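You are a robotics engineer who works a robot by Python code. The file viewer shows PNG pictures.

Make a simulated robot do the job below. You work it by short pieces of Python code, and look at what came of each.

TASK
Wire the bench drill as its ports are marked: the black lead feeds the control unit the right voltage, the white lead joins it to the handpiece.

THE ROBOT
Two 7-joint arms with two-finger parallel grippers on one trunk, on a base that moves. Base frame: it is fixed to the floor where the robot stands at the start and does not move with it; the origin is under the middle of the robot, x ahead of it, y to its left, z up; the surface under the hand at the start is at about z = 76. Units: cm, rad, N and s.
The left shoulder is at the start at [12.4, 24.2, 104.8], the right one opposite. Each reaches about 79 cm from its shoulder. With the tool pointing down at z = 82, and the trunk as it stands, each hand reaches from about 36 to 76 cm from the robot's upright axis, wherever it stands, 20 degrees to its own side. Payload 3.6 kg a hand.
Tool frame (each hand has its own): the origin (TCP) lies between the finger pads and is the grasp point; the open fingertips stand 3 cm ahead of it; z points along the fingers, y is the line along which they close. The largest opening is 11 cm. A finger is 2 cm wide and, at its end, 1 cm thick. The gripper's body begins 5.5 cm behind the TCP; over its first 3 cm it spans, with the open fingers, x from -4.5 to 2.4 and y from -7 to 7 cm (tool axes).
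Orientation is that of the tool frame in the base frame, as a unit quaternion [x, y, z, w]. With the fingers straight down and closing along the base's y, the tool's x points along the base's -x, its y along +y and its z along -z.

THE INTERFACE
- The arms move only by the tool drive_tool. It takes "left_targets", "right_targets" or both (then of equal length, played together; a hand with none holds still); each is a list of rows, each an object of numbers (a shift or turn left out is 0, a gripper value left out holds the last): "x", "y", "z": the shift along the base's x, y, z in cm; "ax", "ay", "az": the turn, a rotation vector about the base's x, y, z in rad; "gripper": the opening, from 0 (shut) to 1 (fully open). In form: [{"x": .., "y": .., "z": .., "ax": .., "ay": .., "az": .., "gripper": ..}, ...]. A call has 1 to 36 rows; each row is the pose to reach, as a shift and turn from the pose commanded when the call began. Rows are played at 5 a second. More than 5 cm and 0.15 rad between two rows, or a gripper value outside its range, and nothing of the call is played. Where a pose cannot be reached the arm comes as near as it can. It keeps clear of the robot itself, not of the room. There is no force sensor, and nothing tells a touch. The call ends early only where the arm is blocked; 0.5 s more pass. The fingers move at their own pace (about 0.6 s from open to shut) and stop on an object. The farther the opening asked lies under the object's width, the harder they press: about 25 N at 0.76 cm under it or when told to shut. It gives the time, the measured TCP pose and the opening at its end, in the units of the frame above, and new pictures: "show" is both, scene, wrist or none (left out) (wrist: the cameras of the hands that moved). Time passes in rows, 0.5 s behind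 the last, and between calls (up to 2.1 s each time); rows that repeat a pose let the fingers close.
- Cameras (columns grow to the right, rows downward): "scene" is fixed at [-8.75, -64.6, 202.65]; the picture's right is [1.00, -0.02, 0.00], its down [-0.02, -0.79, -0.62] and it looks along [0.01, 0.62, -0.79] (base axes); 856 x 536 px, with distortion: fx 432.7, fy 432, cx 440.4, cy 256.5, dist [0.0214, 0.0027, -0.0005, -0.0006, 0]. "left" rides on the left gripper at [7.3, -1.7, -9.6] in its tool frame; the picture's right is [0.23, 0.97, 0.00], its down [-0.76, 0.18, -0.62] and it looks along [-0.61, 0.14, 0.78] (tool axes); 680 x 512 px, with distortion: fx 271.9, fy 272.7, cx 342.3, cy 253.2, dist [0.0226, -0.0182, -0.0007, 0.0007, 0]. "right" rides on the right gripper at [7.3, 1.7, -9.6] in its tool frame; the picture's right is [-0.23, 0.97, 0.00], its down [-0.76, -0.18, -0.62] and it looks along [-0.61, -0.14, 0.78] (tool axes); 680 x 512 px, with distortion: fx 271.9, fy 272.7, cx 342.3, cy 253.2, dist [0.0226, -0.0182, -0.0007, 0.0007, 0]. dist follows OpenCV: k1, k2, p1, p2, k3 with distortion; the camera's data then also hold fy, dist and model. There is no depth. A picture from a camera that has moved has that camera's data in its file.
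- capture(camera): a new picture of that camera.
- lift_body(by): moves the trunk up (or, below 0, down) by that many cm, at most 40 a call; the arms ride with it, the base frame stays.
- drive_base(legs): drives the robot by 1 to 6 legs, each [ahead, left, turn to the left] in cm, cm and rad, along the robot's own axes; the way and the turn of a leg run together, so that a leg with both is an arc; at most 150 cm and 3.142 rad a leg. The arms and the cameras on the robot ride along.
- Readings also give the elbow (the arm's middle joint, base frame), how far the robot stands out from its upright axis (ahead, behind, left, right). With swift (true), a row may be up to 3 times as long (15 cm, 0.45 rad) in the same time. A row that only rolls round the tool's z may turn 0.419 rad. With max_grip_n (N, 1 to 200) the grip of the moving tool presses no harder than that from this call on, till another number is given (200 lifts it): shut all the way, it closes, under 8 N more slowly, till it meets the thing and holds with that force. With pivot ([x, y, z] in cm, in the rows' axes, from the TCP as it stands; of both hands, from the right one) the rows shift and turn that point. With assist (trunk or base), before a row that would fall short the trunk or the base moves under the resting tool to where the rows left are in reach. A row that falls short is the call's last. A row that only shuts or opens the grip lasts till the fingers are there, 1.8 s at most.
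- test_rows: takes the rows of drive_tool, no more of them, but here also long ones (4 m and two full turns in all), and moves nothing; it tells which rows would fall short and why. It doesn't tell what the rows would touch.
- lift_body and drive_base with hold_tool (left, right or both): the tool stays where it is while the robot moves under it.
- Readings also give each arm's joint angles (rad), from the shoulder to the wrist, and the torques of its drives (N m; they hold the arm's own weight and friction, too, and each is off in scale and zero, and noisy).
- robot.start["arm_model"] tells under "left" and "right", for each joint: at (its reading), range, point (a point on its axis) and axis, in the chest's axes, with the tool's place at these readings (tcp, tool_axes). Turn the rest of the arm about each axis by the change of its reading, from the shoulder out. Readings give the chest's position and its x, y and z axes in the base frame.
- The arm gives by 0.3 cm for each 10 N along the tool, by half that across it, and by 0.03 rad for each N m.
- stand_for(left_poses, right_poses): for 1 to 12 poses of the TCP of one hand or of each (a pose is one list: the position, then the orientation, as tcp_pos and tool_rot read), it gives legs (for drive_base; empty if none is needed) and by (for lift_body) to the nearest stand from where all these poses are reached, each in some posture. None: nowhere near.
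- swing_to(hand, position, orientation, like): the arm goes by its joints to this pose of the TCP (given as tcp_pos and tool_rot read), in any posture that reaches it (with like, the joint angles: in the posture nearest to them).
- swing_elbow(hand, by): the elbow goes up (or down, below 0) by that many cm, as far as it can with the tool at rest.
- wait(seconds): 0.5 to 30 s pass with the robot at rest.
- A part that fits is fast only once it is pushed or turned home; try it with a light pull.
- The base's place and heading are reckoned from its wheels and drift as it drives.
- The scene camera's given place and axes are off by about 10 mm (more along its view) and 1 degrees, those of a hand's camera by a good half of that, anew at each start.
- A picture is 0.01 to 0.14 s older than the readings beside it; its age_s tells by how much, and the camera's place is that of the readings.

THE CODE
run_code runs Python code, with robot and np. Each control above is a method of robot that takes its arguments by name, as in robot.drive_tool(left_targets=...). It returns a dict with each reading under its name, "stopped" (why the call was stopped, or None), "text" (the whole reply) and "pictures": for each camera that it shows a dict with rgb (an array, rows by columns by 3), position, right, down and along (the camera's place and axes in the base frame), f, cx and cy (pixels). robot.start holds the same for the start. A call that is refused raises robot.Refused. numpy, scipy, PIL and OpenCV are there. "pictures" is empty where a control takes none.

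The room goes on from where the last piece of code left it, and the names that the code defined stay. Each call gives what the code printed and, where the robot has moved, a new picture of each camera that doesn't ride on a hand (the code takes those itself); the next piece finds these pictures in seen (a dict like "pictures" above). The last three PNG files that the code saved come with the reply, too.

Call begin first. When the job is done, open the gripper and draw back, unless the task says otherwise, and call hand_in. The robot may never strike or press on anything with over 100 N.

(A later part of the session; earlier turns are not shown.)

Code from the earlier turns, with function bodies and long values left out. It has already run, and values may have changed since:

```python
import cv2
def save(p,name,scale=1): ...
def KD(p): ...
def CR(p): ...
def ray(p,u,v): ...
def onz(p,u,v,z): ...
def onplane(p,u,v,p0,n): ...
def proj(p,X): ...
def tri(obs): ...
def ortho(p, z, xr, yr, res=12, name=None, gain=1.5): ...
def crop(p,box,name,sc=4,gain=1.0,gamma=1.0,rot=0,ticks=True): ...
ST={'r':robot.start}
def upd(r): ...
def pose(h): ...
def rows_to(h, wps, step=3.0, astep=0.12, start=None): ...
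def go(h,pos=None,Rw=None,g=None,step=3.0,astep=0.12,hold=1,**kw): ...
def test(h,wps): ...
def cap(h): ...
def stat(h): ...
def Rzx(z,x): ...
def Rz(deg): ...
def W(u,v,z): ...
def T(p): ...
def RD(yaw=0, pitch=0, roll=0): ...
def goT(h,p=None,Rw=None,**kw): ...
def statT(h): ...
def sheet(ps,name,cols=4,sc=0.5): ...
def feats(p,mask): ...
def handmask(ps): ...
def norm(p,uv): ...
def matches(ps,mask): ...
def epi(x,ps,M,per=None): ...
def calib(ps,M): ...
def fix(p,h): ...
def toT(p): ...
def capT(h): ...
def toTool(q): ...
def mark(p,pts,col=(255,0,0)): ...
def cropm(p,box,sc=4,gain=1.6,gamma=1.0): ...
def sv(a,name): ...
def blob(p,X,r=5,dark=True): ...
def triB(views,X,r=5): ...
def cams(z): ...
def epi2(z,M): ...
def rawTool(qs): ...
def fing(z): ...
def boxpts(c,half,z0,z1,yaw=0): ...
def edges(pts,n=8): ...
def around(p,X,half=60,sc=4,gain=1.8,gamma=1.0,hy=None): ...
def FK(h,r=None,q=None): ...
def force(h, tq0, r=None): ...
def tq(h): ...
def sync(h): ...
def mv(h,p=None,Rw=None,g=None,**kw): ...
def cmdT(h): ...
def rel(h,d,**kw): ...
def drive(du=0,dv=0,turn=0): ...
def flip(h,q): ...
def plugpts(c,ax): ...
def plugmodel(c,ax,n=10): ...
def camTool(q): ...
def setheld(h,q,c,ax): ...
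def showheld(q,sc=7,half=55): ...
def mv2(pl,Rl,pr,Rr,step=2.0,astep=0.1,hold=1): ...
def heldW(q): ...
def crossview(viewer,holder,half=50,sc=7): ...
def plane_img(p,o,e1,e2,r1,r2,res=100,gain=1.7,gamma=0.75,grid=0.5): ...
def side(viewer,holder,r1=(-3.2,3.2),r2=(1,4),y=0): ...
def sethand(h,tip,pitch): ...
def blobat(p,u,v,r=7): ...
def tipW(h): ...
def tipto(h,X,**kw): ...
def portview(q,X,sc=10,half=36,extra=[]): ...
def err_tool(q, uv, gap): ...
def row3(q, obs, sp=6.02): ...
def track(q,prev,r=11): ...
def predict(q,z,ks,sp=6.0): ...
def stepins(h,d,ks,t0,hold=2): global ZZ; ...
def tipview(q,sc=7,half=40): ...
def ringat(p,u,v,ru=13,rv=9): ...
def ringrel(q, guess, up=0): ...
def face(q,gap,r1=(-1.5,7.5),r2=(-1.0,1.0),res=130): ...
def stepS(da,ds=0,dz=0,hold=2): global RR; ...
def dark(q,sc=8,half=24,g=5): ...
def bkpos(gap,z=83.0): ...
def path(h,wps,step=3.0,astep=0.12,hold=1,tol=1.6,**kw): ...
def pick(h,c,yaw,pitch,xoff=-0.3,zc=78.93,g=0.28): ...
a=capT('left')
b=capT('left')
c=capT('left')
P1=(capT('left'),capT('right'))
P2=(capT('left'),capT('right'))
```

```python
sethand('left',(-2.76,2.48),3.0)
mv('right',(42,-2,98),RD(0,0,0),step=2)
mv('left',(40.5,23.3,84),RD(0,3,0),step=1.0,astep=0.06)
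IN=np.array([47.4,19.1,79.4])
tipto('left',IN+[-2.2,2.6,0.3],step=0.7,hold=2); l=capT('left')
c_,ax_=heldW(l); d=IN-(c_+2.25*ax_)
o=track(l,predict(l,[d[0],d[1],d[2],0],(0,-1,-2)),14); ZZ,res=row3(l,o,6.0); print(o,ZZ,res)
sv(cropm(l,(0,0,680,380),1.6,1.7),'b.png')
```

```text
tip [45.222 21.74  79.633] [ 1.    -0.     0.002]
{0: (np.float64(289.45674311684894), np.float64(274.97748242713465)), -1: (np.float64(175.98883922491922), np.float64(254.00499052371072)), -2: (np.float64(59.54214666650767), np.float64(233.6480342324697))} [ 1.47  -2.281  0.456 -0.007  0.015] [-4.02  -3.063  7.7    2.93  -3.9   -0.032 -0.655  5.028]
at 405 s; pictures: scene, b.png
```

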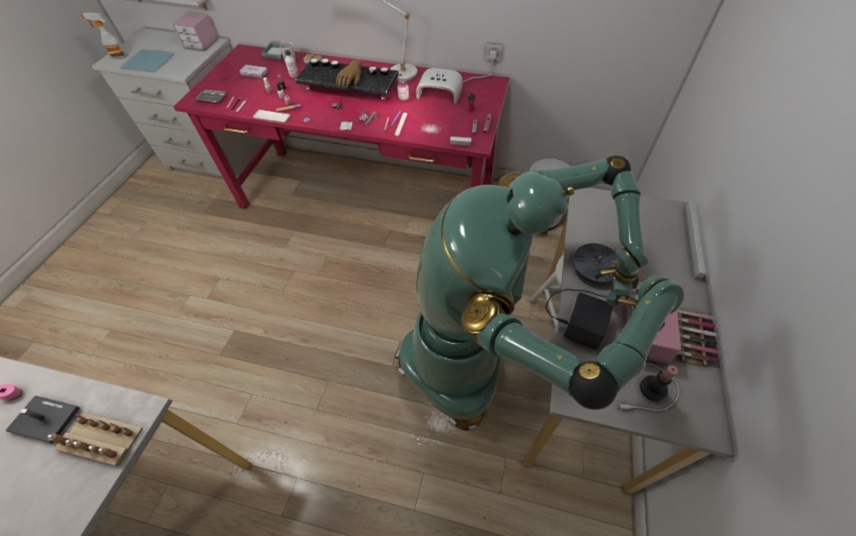

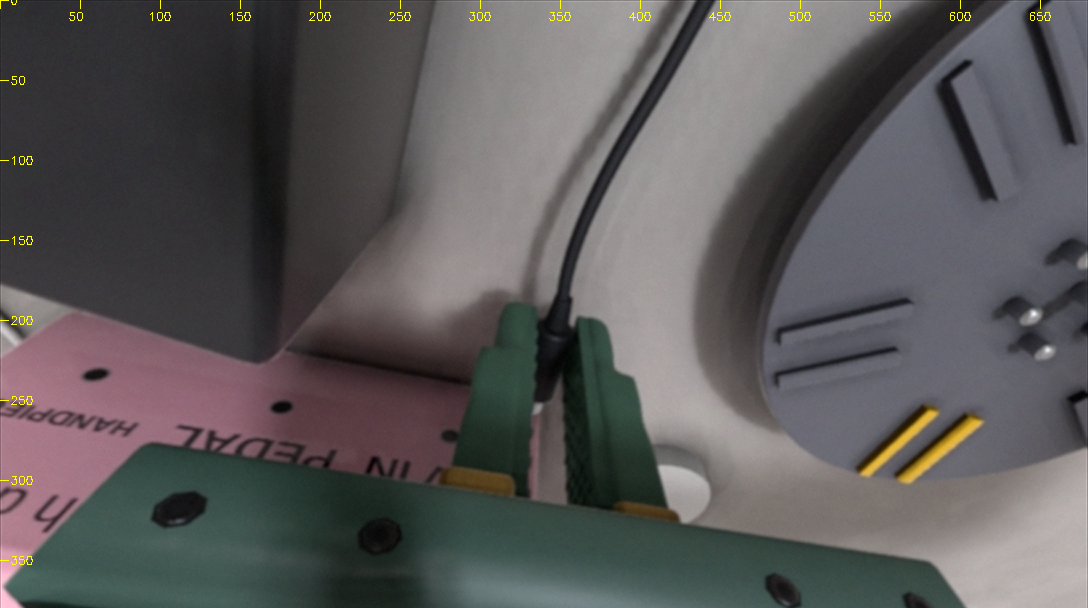

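```python
o.pop(0); ZZ,res=row3(l,o,6.0); print(ZZ,res)
t0=tq('left'); rel('left',(ZZ[0]-1.2,ZZ[1],ZZ[2]),step=0.5,hold=2); ZZ[:3]=[1.2,0,0]
q=stepins('left',(0.2,0,0),(-1,-2),t0)
for nm,wp in {
 'back180':[((50,0,101),RD(-90,0,0)),((52,2,100),RD(-180,0,0)),((60.5,9,95),RD(-180,0,0)),((60.5,9,85),RD(-180,0,0))],
 'back90':[((50,0,101),RD(-90,5,0)),((60.3,9,95),RD(-90,0,8)),((60.3,9,85),RD(-90,0,8))],
 'top90':[((50,0,101),RD(-90,0,0)),((54,7,95),RD(-90,0,0)),((54,7,88),RD(-90,0,0))],
 'top180':[((50,0,101),RD(-90,0,0)),((52,2,100),RD(-180,0,0)),((55,9,95),RD(-180,0,0)),((55,9,88),RD(-180,0,0))],
 'top180roll':[((50,0,101),RD(-90,0,0)),((52,2,100),RD(-180,0,0)),((55,12,95),RD(-180,0,-18)),((55,12,88),RD(-180,0,-18))],
 }.items(): print(nm,test('right',[(W(*p),R_) for p,R_ in wp]))
```

```text
[ 2.049 -2.716 -0.156  0.004  0.   ] [ 0.028 -0.166 -0.028  0.157  0.406  0.13 ]
cmd [43.2   18.969 81.752] tcp [43.438 19.165 81.83 ] hole [ 1.063 -0.137 -0.067  0.004] F [0.123 0.573 0.891] open 1.12
back180 right hand would fall short: row 8, 9, 10, 11 (row 8: joint 7 at its end (1 is at the shoulder); short by 0.4 cm and 3.019 rad; another posture of the arm reaches the last pose; with assist the robot looks for a place from which the rows are in reach)
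back90 every row is in reach
top90 every row is in reach
top180 right hand would fall short: row 8, 9, 10 (row 8: joint 7 at its end (1 is at the shoulder); short by 0.4 cm and 3.019 rad; another posture of the arm reaches the last pose; with assist the robot looks for a place from which the rows are in reach)
top180roll right hand would fall short: row 8, 9, 10, 11 (row 8: joint 7 at its end (1 is at the shoulder); short by 0.4 cm and 3.019 rad; another posture of the arm reaches the last pose; with assist the robot looks for a place from which the rows are in reach)
at 407 s; pictures: scene
```

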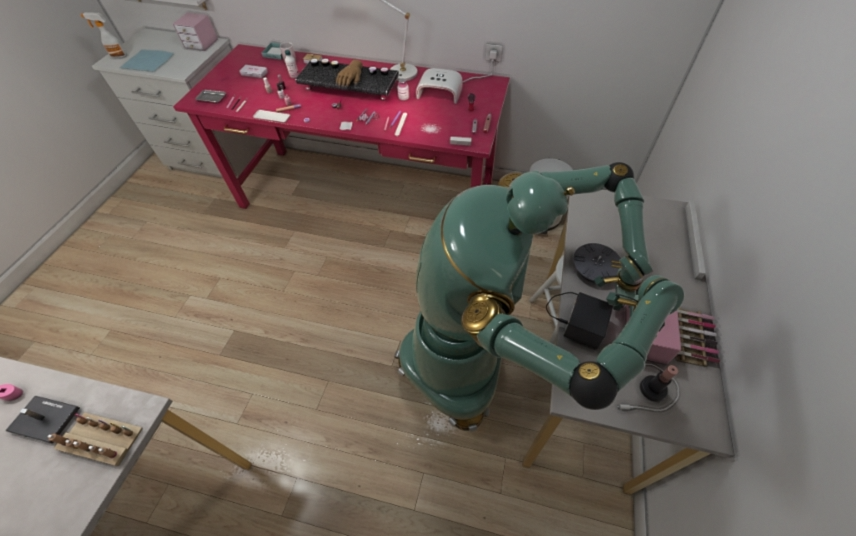

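```python
RP=RD(-90,-22,0)
wp=[((50,0,101),RD(-90,-10,0)),((55,12,94),RP),((55,12,87.5),RP)]
txt=test('right',[(W(*p),R_) for p,R_ in wp]); print(txt)
if 'every' in txt:
    mv('right',*wp[0]); mv('right',*wp[1],step=2); mv('right',(55,12,90.6),step=1); mv('right',(55,12,90.2),step=0.3); tR=tq('right')
    z=90.2
    for i in range(16):
        z-=0.25; r=mv('right',(55,12,z),step=0.25,tol=2.5); F_=force('right',tR); print(round(z,2),T(pose('right')[0]),F_)
        if F_[2]<-30 or r.get('off'): break
q=stepins('left',(0.2,ZZ[1],ZZ[2]),(-1,-2),t0)
```

```text
every row is in reach
89.95 [54.86  12.142 90.07 ] [ 0.108  0.184 -0.159]
89.7 [54.874 12.094 89.84 ] [ 0.052  0.216 -0.333]
89.45 [54.975 12.102 89.4  ] [ 0.13   0.582 -0.44 ]
89.2 [54.976 12.174 89.3  ] [ 0.079  0.381 -0.314]
88.95 [54.944 12.176 89.28 ] [-0.941 -0.127 -2.979]
88.7 [54.928 12.161 89.27 ] [ -1.369  -0.126 -10.472]
88.45 [54.928 12.161 89.27 ] [ -1.915   1.37  -13.38 ]
88.2 [55.003 12.078 89.13 ] [ -1.954   0.52  -19.056]
87.95 [54.993 12.075 89.13 ] [ -2.437   1.875 -22.925]
87.7 [54.993 12.075 89.13 ] [ -2.208   0.959 -26.867]
87.45 [54.986 12.063 89.13 ] [ -2.752   0.52  -32.113]
cmd [43.4   18.833 81.685] tcp [43.553 18.865 81.68 ] hole [0.878 0.048 0.018 0.004] F [0.212 0.248 0.966] open 1.12
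at 422 s; pictures: scene
```

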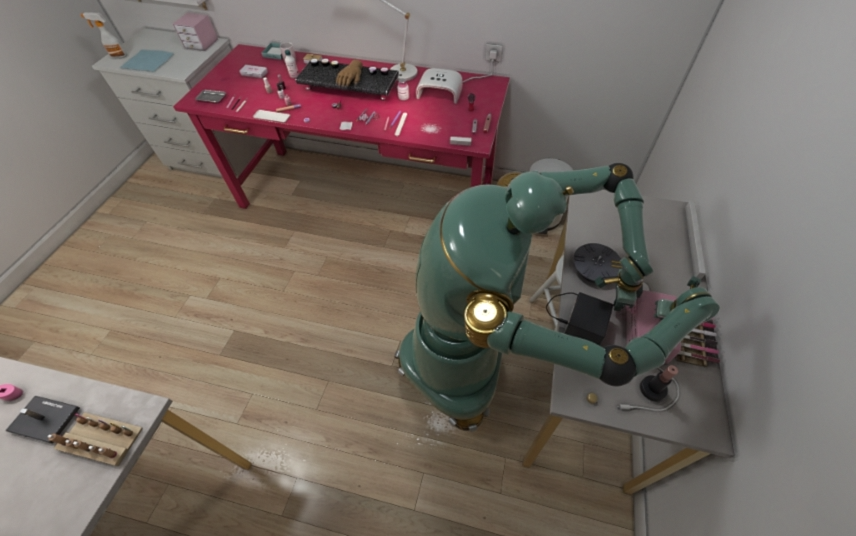

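```python
q=stepins('left',(0.3,ZZ[1]*0.7+0.02,ZZ[2]*0.7+0.04),(-1,-2),t0)
q=stepins('left',(0.25,ZZ[1]*0.7+0.02,ZZ[2]*0.7+0.03),(-1,-2),t0); t0=tq('left'); V=[q]
for i in range(12):
    F_=force('left',t0)
    V.append(stepins('left',(0.17,float(np.clip(-F_[1]*0.012,-.05,.05)),float(np.clip(-F_[2]*0.018,-.06,.06))),(-1,-2),t0))
    if force('left',t0)[0]>12 or (force('left',t0)[0]>5 and ZZ[0]>-0.12): break
sv(np.hstack([tipview(q,6,34) for q in [V[0]]+V[-3:]]),'a.png')
```

```text
cmd [43.7   18.886 81.738] tcp [43.898 18.93  81.77 ] hole [ 0.633  0.072 -0.121  0.005] F [0.011 0.649 1.358] open 1.12
cmd [43.95  18.957 81.683] tcp [43.974 18.878 81.87 ] hole [ 0.382  0.063 -0.055  0.005] F [-0.124  0.702  1.966] open 1.12
cmd [44.12  18.957 81.683] tcp [44.31 18.94 81.8 ] hole [ 0.159  0.072 -0.105  0.005] F [ 0.507  0.074 -1.196] open 1.12
cmd [44.29  18.956 81.704] tcp [44.353 18.786 81.9  ] hole [ 0.009  0.065 -0.123  0.005] F [-0.429  0.549  1.128] open 1.12
cmd [44.46  18.949 81.684] tcp [44.54  18.973 81.91 ] hole [-0.146 -0.002 -0.048  0.004] F [ 1.826 -0.99  -0.157] open 1.12
cmd [44.63  18.961 81.687] tcp [44.672 18.906 81.86 ] hole [-0.221 -0.002 -0.05   0.006] F [ 2.777 -1.651 -0.675] open 1.12
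cmd [44.8   18.981 81.699] tcp [44.725 19.014 81.72 ] hole [-0.269 -0.017 -0.089  0.005] F [ 4.403  0.988 -0.506] open 1.12
cmd [44.97  18.969 81.708] tcp [44.861 18.937 81.77 ] hole [-0.388 -0.011 -0.068  0.006] F [ 5.791 -0.577 -0.732] open 1.12
cmd [45.14  18.976 81.721] tcp [44.949 18.993 81.88 ] hole [-0.47  -0.013 -0.065  0.005] F [ 8.093 -0.486 -0.809] open 1.12
cmd [45.31  18.982 81.736] tcp [45.07  19.006 81.78 ] hole [-0.605  0.002 -0.033  0.005] F [11.028 -2.291 -1.086] open 1.12
cmd [45.48  19.009 81.755] tcp [45.362 18.962 81.77 ] hole [-0.872 -0.013 -0.071  0.005] F [ 8.313  0.269 -0.386] open 1.12
cmd [45.65  19.006 81.762] tcp [45.527 18.894 81.67 ] hole [-0.954 -0.011 -0.061  0.006] F [ 8.32  -0.359 -0.594] open 1.12
cmd [45.82  19.011 81.773] tcp [45.536 18.896 81.67 ] hole [-0.96  -0.009 -0.054  0.005] F [12.019 -0.256 -0.906] open 1.12
at 434 s; pictures: scene, a.png
```

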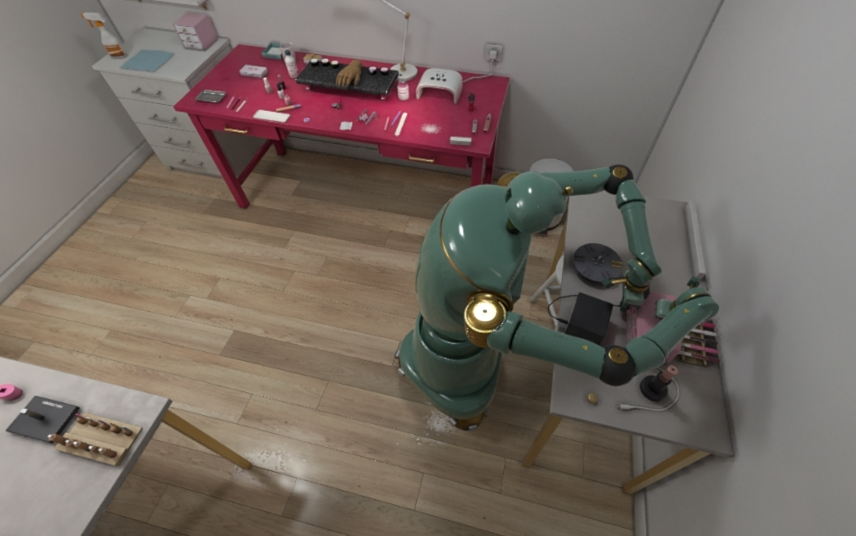

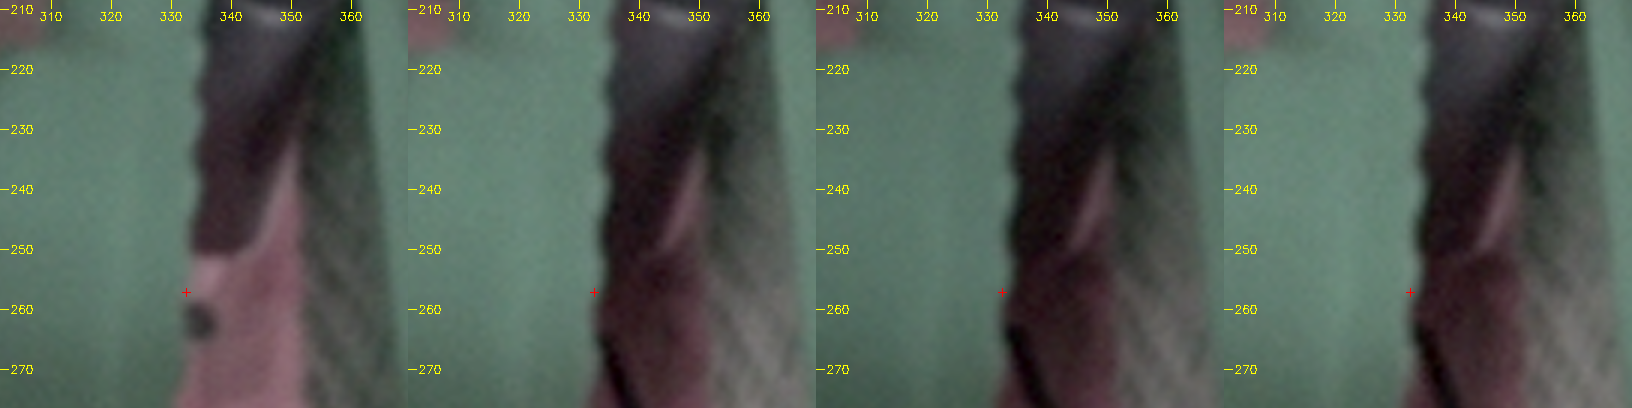

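```python
for d in (0.15,0.12): stepins('left',(d,0,0),(-1,-2),t0)
for d in (-0.4,-0.25,-0.15,-0.12,-0.1,-0.1,-0.1):
    stepins('left',(d,0,0),(-1,-2),t0)
    if force('left',t0)[0]<-5: break
for d in (0.3,0.25,0.2,0.15,0.15):
    stepins('left',(d,0,0),(-1,-2),t0)
    if force('left',t0)[0]>10: break
stepins('left',(-0.35,0,0),(-1,-2),t0)
mv('left',g=0.25,hold=4); a=capT('left'); Pin=heldW(a)[0]; print(Pin)
rel('left',(-0.6,0.3,4),step=1); mv('left',g=0.6,hold=3)
mv('right',(55,12,89.3),step=0.5); mv('right',(54,8,98),step=2)
mv('left',(51,24,93),RD(0,0,-15),step=1.5,hold=2); c=capT('left')
sv(np.hstack([around(x,Pin+[1,0,0],45,6,2,0.7) for x in (a,c)]),'a.png')
```

```text
cmd [45.97  19.011 81.773] tcp [45.556 18.902 81.69 ] hole [-0.978 -0.006 -0.033  0.004] F [17.828 -1.601  0.588] open 1.12
cmd [46.09  19.011 81.773] tcp [45.565 18.904 81.69 ] hole [-0.981 -0.009 -0.031  0.004] F [20.355 -1.567 -1.182] open 1.12
cmd [45.69  19.011 81.773] tcp [45.546 18.899 81.67 ] hole [-0.981 -0.009 -0.035  0.004] F [ 9.656 -0.68   1.306] open 1.12
cmd [45.44  19.011 81.773] tcp [45.534 18.906 81.65 ] hole [-0.949 -0.026 -0.078  0.005] F [3.979 1.477 2.247] open 1.12
cmd [45.29  19.011 81.773] tcp [45.521 18.913 81.64 ] hole [-0.956 -0.02  -0.07   0.006] F [0.161 1.609 3.133] open 1.12
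cmd [45.17  19.011 81.773] tcp [45.519 18.923 81.64 ] hole [-0.92  -0.036 -0.11   0.006] F [-2.977  3.65   3.694] open 1.12
cmd [45.07  19.011 81.773] tcp [45.509 18.92  81.63 ] hole [-0.921 -0.036 -0.111  0.006] F [-5.304  3.696  3.818] open 1.12
cmd [45.37  19.011 81.773] tcp [45.531 18.916 81.65 ] hole [-0.935 -0.032 -0.092  0.006] F [1.973 2.402 2.526] open 1.12
cmd [45.62  19.011 81.773] tcp [45.541 18.918 81.66 ] hole [-0.94  -0.028 -0.088  0.005] F [6.661 2.754 2.408] open 1.12
cmd [45.82  19.011 81.773] tcp [45.553 18.911 81.67 ] hole [-0.99  -0.012 -0.031  0.005] F [13.231 -2.208 -1.345] open 1.12
cmd [45.47  19.011 81.773] tcp [45.534 18.906 81.65 ] hole [-0.981 -0.014 -0.04   0.006] F [ 5.302 -0.325  0.269] open 1.12
[46.19  18.95  79.418]
at 454 s; pictures: scene, a.png
```

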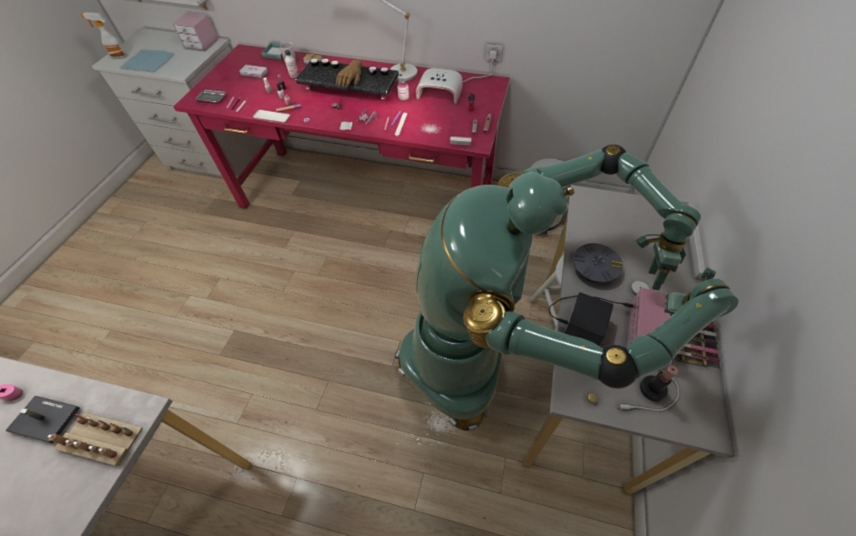

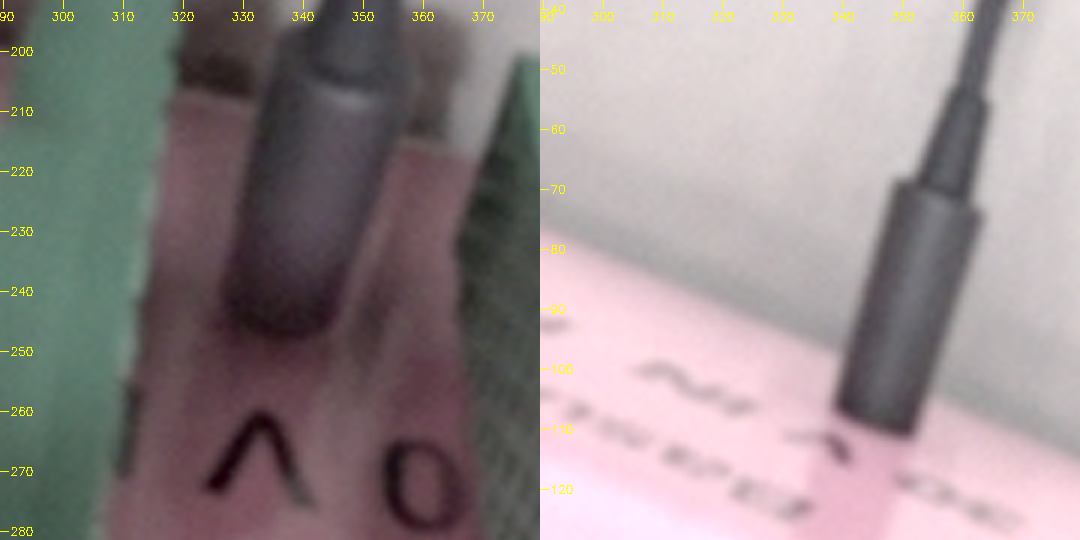

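```python
mv('left',(42,30,102),RD(0,0,0),step=2.5)
mv('right',(46,0,103),RD(-90,0,0),g=1,step=2.5)
drive(0,-8)
mv('right',(46,-8,102),RD(-20,0,0),hold=2); a=capT('right')
mv('right',(50,-4,100),RD(-90,0,0),hold=2); b=capT('right')
mv('right',(46,-12,98),RD(-178,0,0),hold=2); c=capT('right'); statT('right')
WV=[a,b,c]
sv(np.hstack([ortho(x,76.4,(28,68),(-20,10),18,gain=1.6) for x in WV]),'a.png')
sheet(WV,'b.png',3,0.8)
```

```text
base [-8.377  5.398] -0.31363514561072314
right pT [ 46.082 -11.96   97.86 ] x [0.999 0.034 0.004] y [ 0.034 -0.999 -0.002] z [ 0.004  0.003 -1.   ] open 10.95 
  q [2.295, 0.639, -1.747, 1.693, -1.873, 1.963, 0.344] tq [15.77, -1.67, 5.94, -2.11, 0.02, 0.04, -0.05] elbT [ 28.344 -35.299 114.82 ]
at 469 s; pictures: scene, a.png, b.png
```

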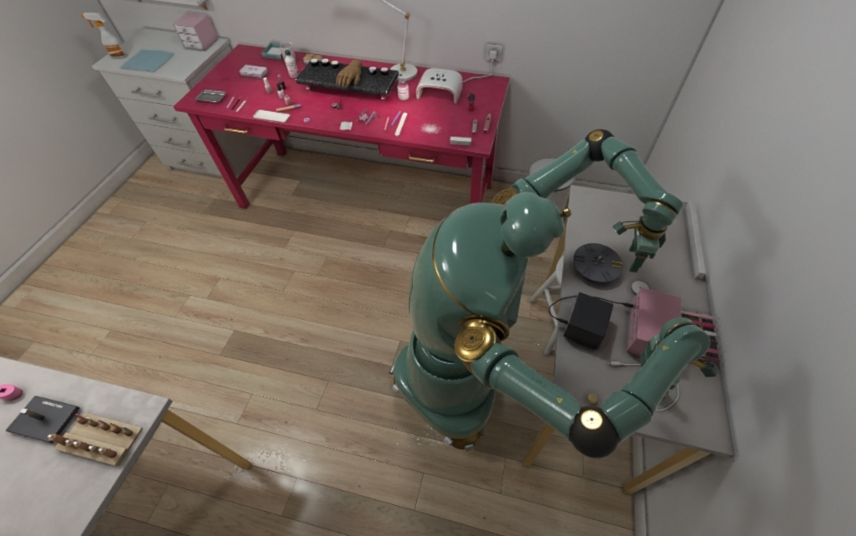

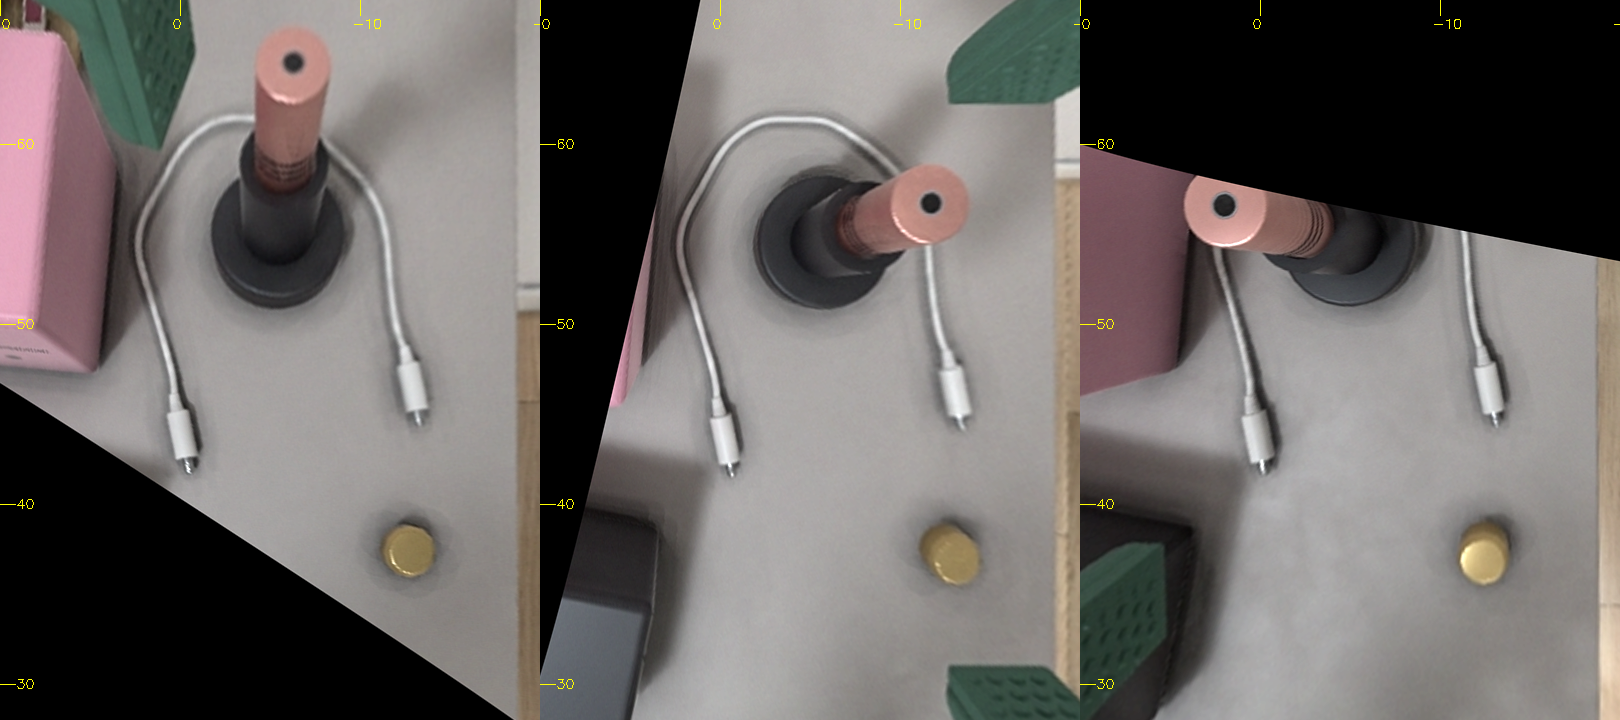

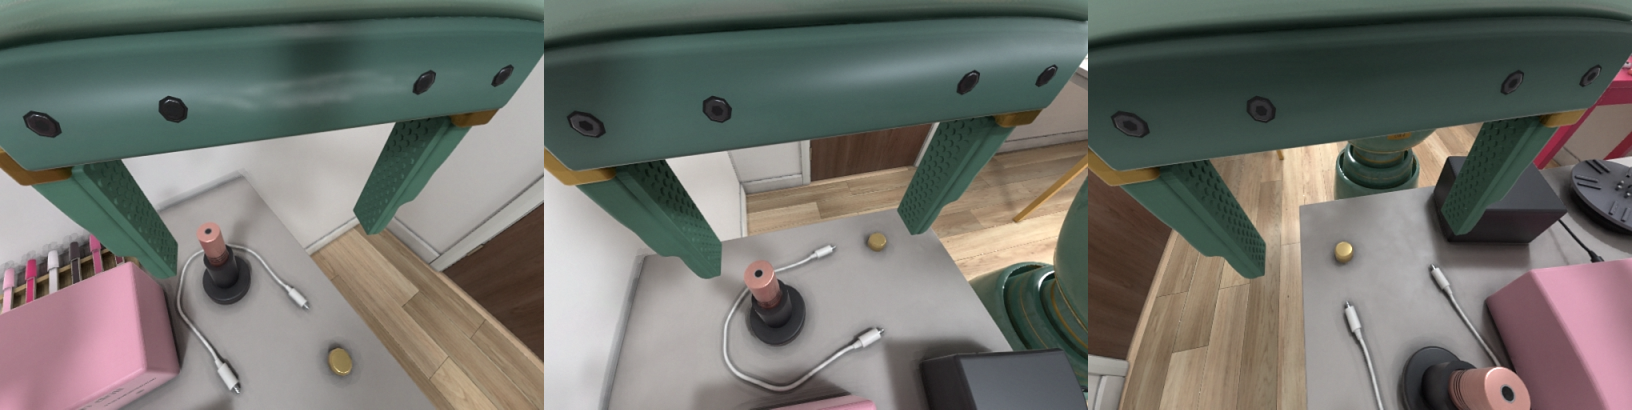

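```python
obs=[(x,*blobat(x,*proj(x,X)[0],7)) for x,X in ((a,(64.5,-6.3,76.4)),(b,(56.7,-11.7,76.4)),(c,(56.6,2.0,76.4)))]
HPP,e=tri(obs); print(HPP,e)
mv('right',(46.9,-12.8,88),RD(-168.5,3,0),g=0.3,step=2); mv('right',(46.9,-12.8,82),step=1.2,hold=2); a=capT('right')
sv(ortho(a,76.5,(42,52),(-17,-9),70,gain=1.5),'a.png'); print(a['tcp'],cmdT('right'))
```

```text
[54.494 -5.332 90.705] [0.05, 0.07, 0.11]
[ 46.924 -12.64   81.85 ] [ 46.9 -12.8  82. ]
at 472 s; pictures: scene, a.png
```

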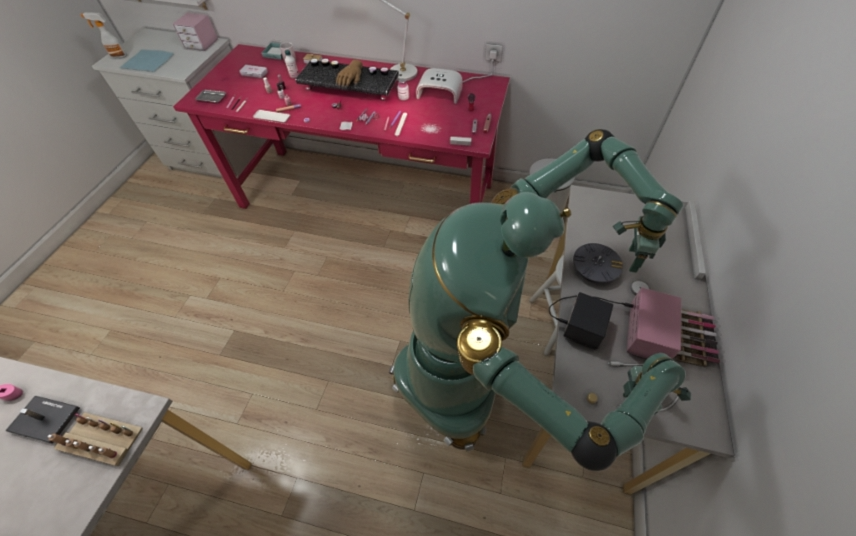

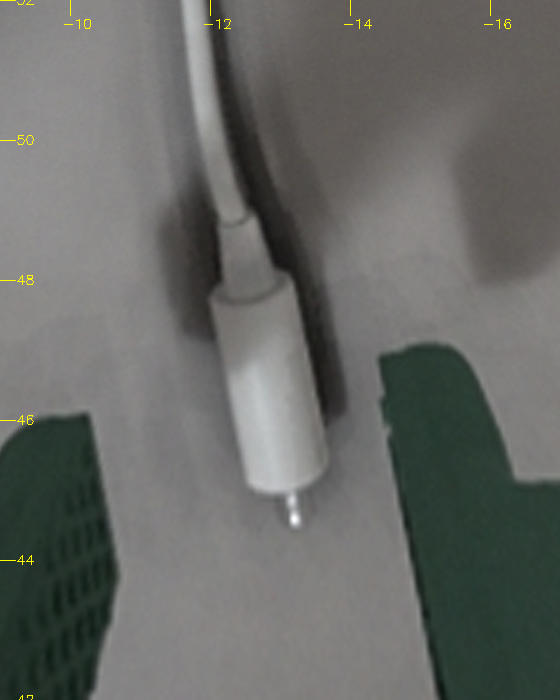

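```python
a=pick('right',(46.6,-12.85),-169.5,3,xoff=-0.5); sv(showheld(a),'a.png')
```

```text
offset [-0.081  0.03  -0.14 ]
z 79.02999999999997 [ 47.207 -12.686  79.01 ] [-0.073  0.312 -2.018]
(array([-0.501,  0.   ,  2.538]), array([-0.999,  0.   ,  0.05 ]))
at 476 s; pictures: scene, a.png
```

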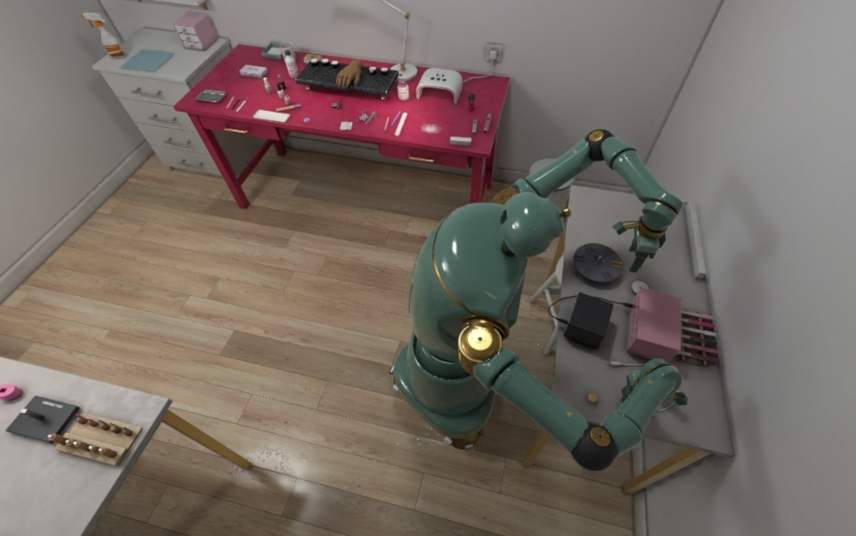

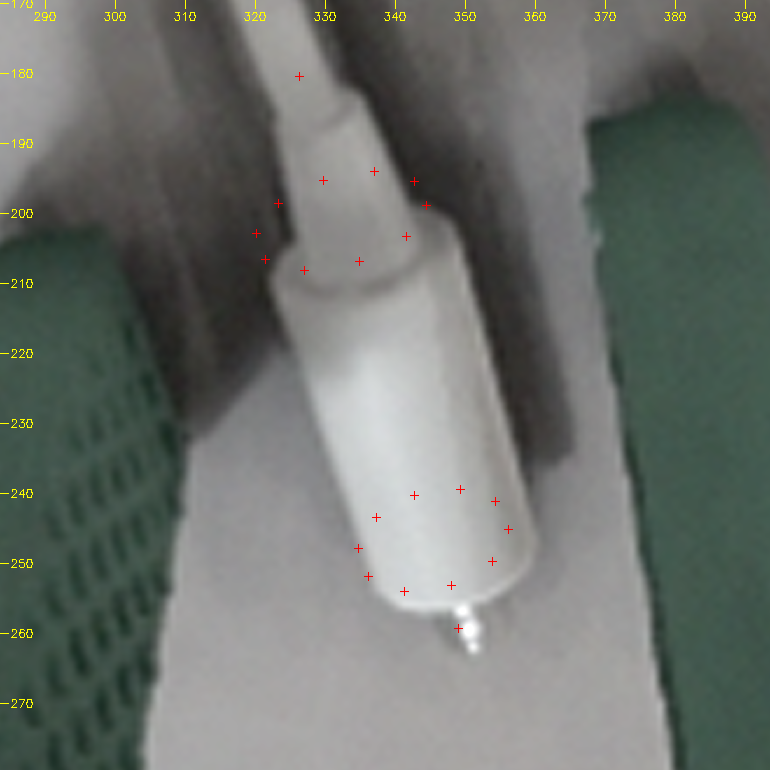

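```python
rel('right',(0,0,-0.05)); mv('right',g=0.16,hold=1); mv('right',g=0,hold=5); b=capT('right'); print(b['open'])
for dz in (0.2,0.3,0.5,1.0): rel('right',(0,0,dz),step=0.3); print(ST['r']['right_opening'])
c=capT('right'); sethand('right',(-2.85,2.55),3); sv(np.hstack([showheld(x,5) for x in (b,c)]),'a.png')
PEEL=[((51,-13.5,88),-165),((55,-11,96),-140),((57,-4,99),-95),((56,0.5,104),-50),((52,0.5,111),-10),((46,0,119),0)]
print(test('right',[(W(*p),RD(y,3,0)) for p,y in PEEL]))
print(test('left',[(W(46,24,98),RD(0,0,-40))]))
```

```text
1.11
1.11
1.11
1.11
1.11
right hand would fall short: row 10, 11 (row 10: joint 7 at its end (1 is at the shoulder); short by 1.4 cm and 0.035 rad; another posture of the arm reaches the last pose; with assist the robot looks for a place from which the rows are in reach)
every row is in reach
at 482 s; pictures: scene, a.png
```

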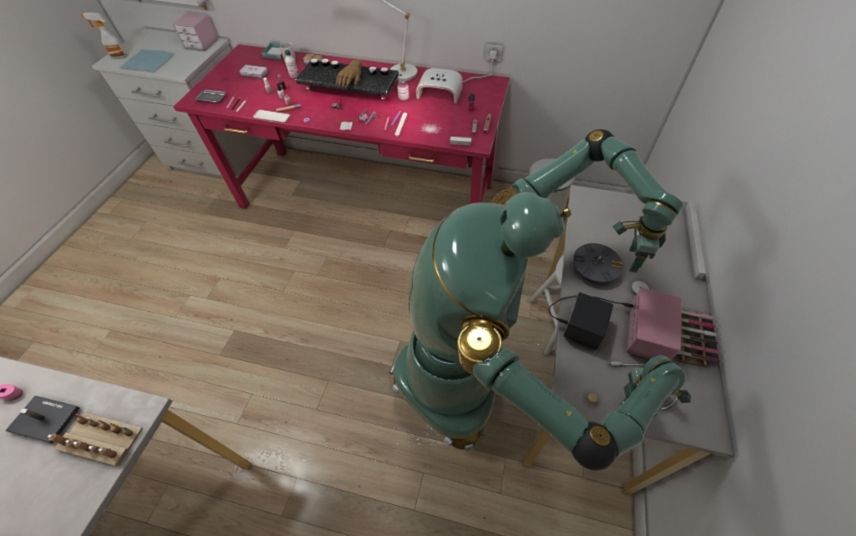

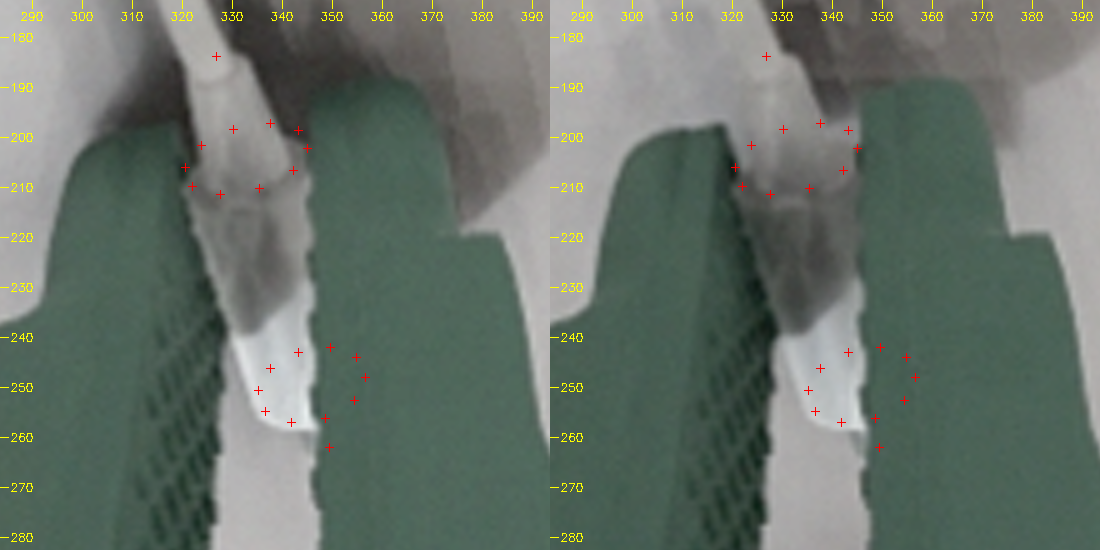

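```python
mv('left',(30,16,100),RD(0,15,0),g=1); mv('left',(29,7,96),RD(-22,30,0),step=2)
mv('right',(47.6,-13,87),RD(-168,3,0),step=0.8); l1=capT('left')
mv('right',(53,-13,92),RD(-160,3,0),step=0.8); l2=capT('left')
mv('right',(56,-10,96),RD(-135,3,0),step=0.6,astep=0.06); l3=capT('left'); print(ST['r']['right_opening'])
def up(p,box=(190,130,500,340),sc=3,gain=1.6): return np.ascontiguousarray(np.clip(cv2.resize(p['rgb'][box[1]:box[3],box[0]:box[2]],None,fx=sc,fy=sc,interpolation=cv2.INTER_CUBIC)*gain,0,255).astype(np.uint8)[::-1,::-1])
sv(np.hstack([up(x,(220,140,470,330),2.2) for x in (l1,l2,l3)]),'a.png')
sv(cropm(seen['scene'],(580,300,740,440),5,1.5),'b.png')
```

```text
1.11
at 492 s; pictures: scene, a.png, b.png
```

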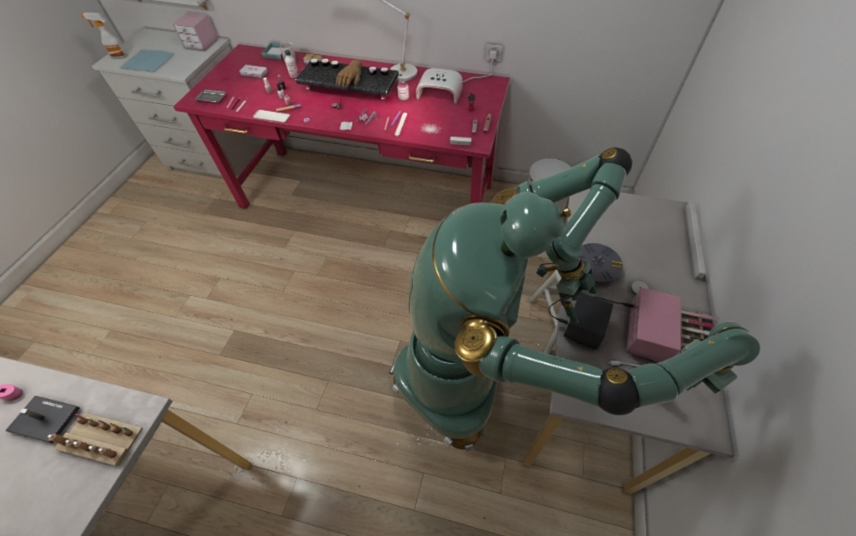

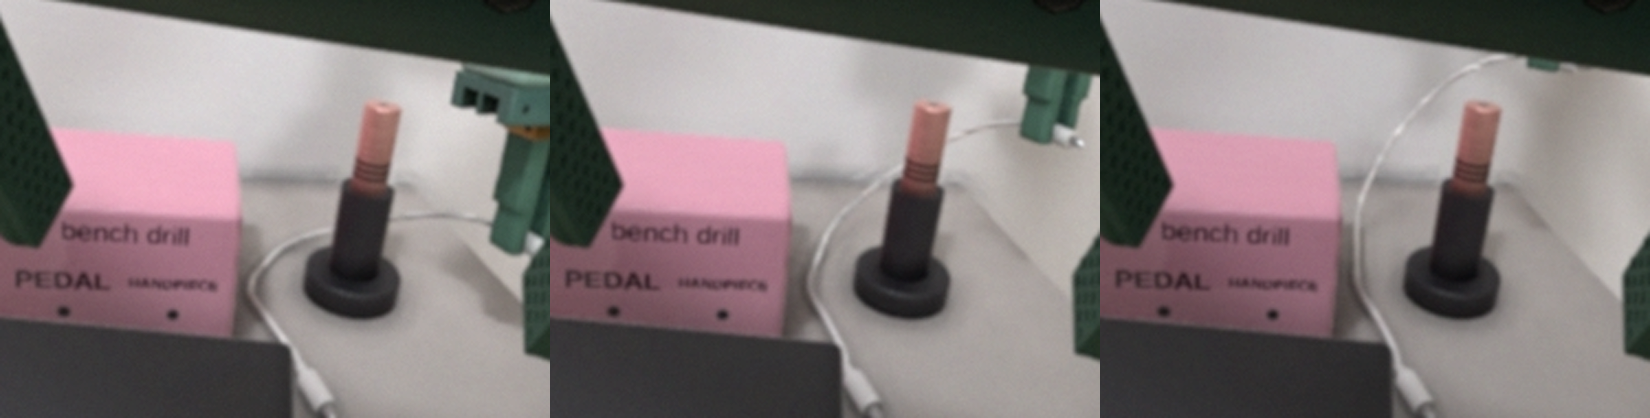

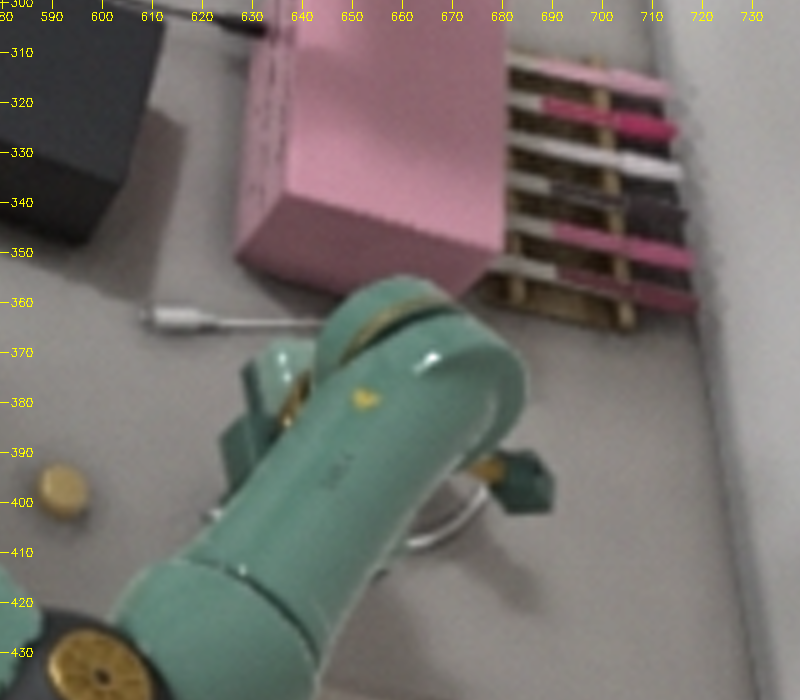

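```python
mv('right',(56,-6.5,100),RD(-95,3,0),step=0.6,astep=0.06); l1=capT('left')
mv('right',(55,-4,105),RD(-55,3,0),step=0.6,astep=0.06); l2=capT('left')
mv('right',(51,-3.5,110),RD(-35,3,0),step=0.6,astep=0.06); l3=capT('left'); r_=capT('right'); print(ST['r']['right_opening'])
sv(np.hstack([up(x,(220,100,470,330),2.2) for x in (l1,l2,l3)]),'a.png'); sv(cropm(r_,(0,0,680,380),1.6,1.7),'b.png')
```

```text
1.11
at 501 s; pictures: scene, a.png, b.png
```

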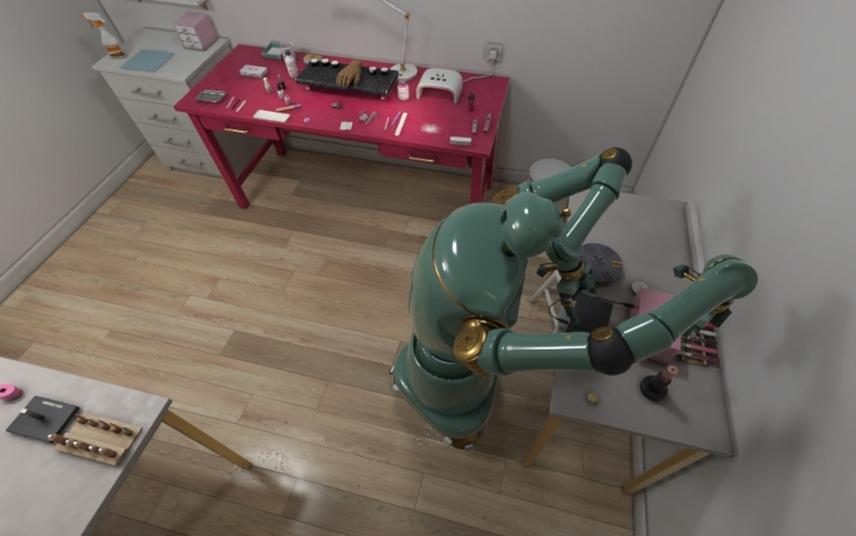

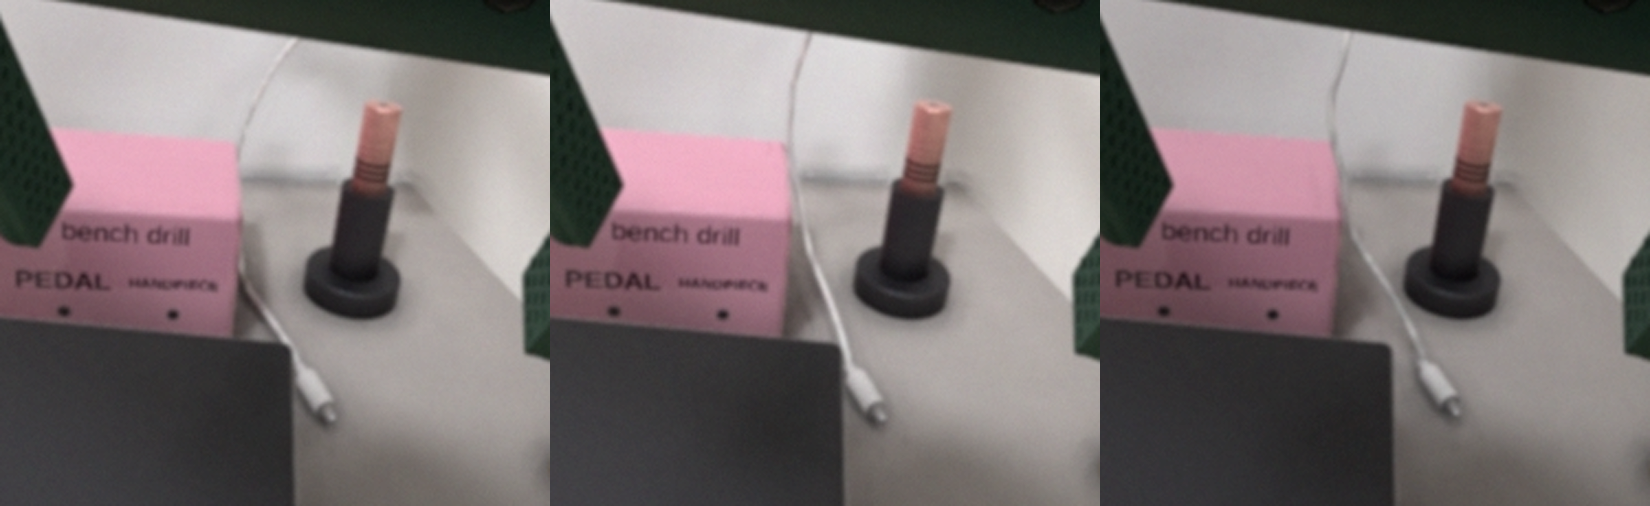

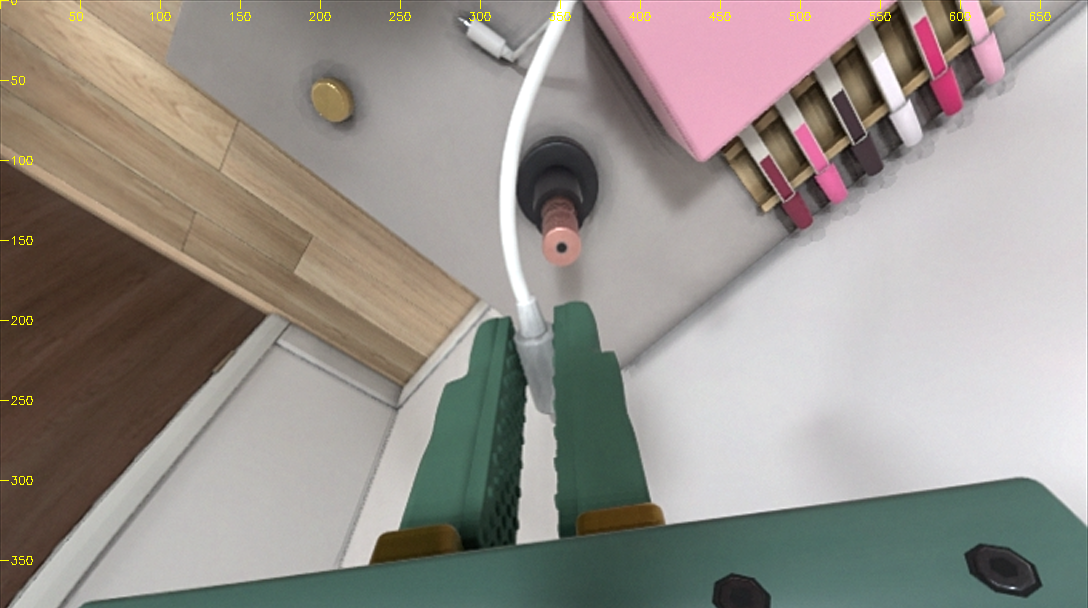

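```python
mv('left',(26,12,98),RD(-35,35,0),step=2)
wp=[((48,-5,115),RD(-25,3,0)),((44,-9,118),RD(-12,3,0))]
print(test('right',[(W(*p),R_) for p,R_ in wp]))
mv('right',*wp[0],step=0.6,astep=0.06); l1=capT('left')
mv('right',*wp[1],step=0.6,astep=0.06); upd(robot.wait(seconds=2)); l2=capT('left'); r_=capT('right'); print(ST['r']['right_opening'])
sv(np.hstack([up(x,(200,80,470,330),2.4) for x in (l1,l2)]),'a.png'); sv(cropm(r_,(0,0,680,380),1.6,1.7),'b.png'); statT('right')
```

```text
OFF left 4.53 0.176 s: [16.67, 1.1, 4.31, -3.41, -0.01, -0.01, -0.01]
right_elbow: [22.48, -28.78, 122.89]
left joints allow a turn about the tool's z of: [1.396, 0.0]
trunk travel left (down, up): [-16.2, 60.1]
robot x, y, heading: [-6.62, 7.48, -0.274]
stands out: [64.4, 31.9, 39.9, 34.7]
chest position: [3.81, 4.74, 104.8]
chest axes: [[0.9173, -0.2638, -0.2982], [0.2764, 0.961, 0.0001], [0.2865, -0.0825, 0.9545]]
every row is in reach
1.11
right pT [ 44.139  -9.033 117.97 ] x [-0.977  0.208 -0.049] y [0.209 0.978 0.002] z [ 0.048 -0.009 -0.999] open 1.11 
  q [2.782, 0.372, -1.941, 1.264, -1.651, 2.283, -2.943] tq [13.36, -0.13, 4.08, -3.68, -0.01, -0.03, 0.02] elbT [ 23.334 -27.598 127.54 ]
at 513 s; pictures: scene, a.png, b.png
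```

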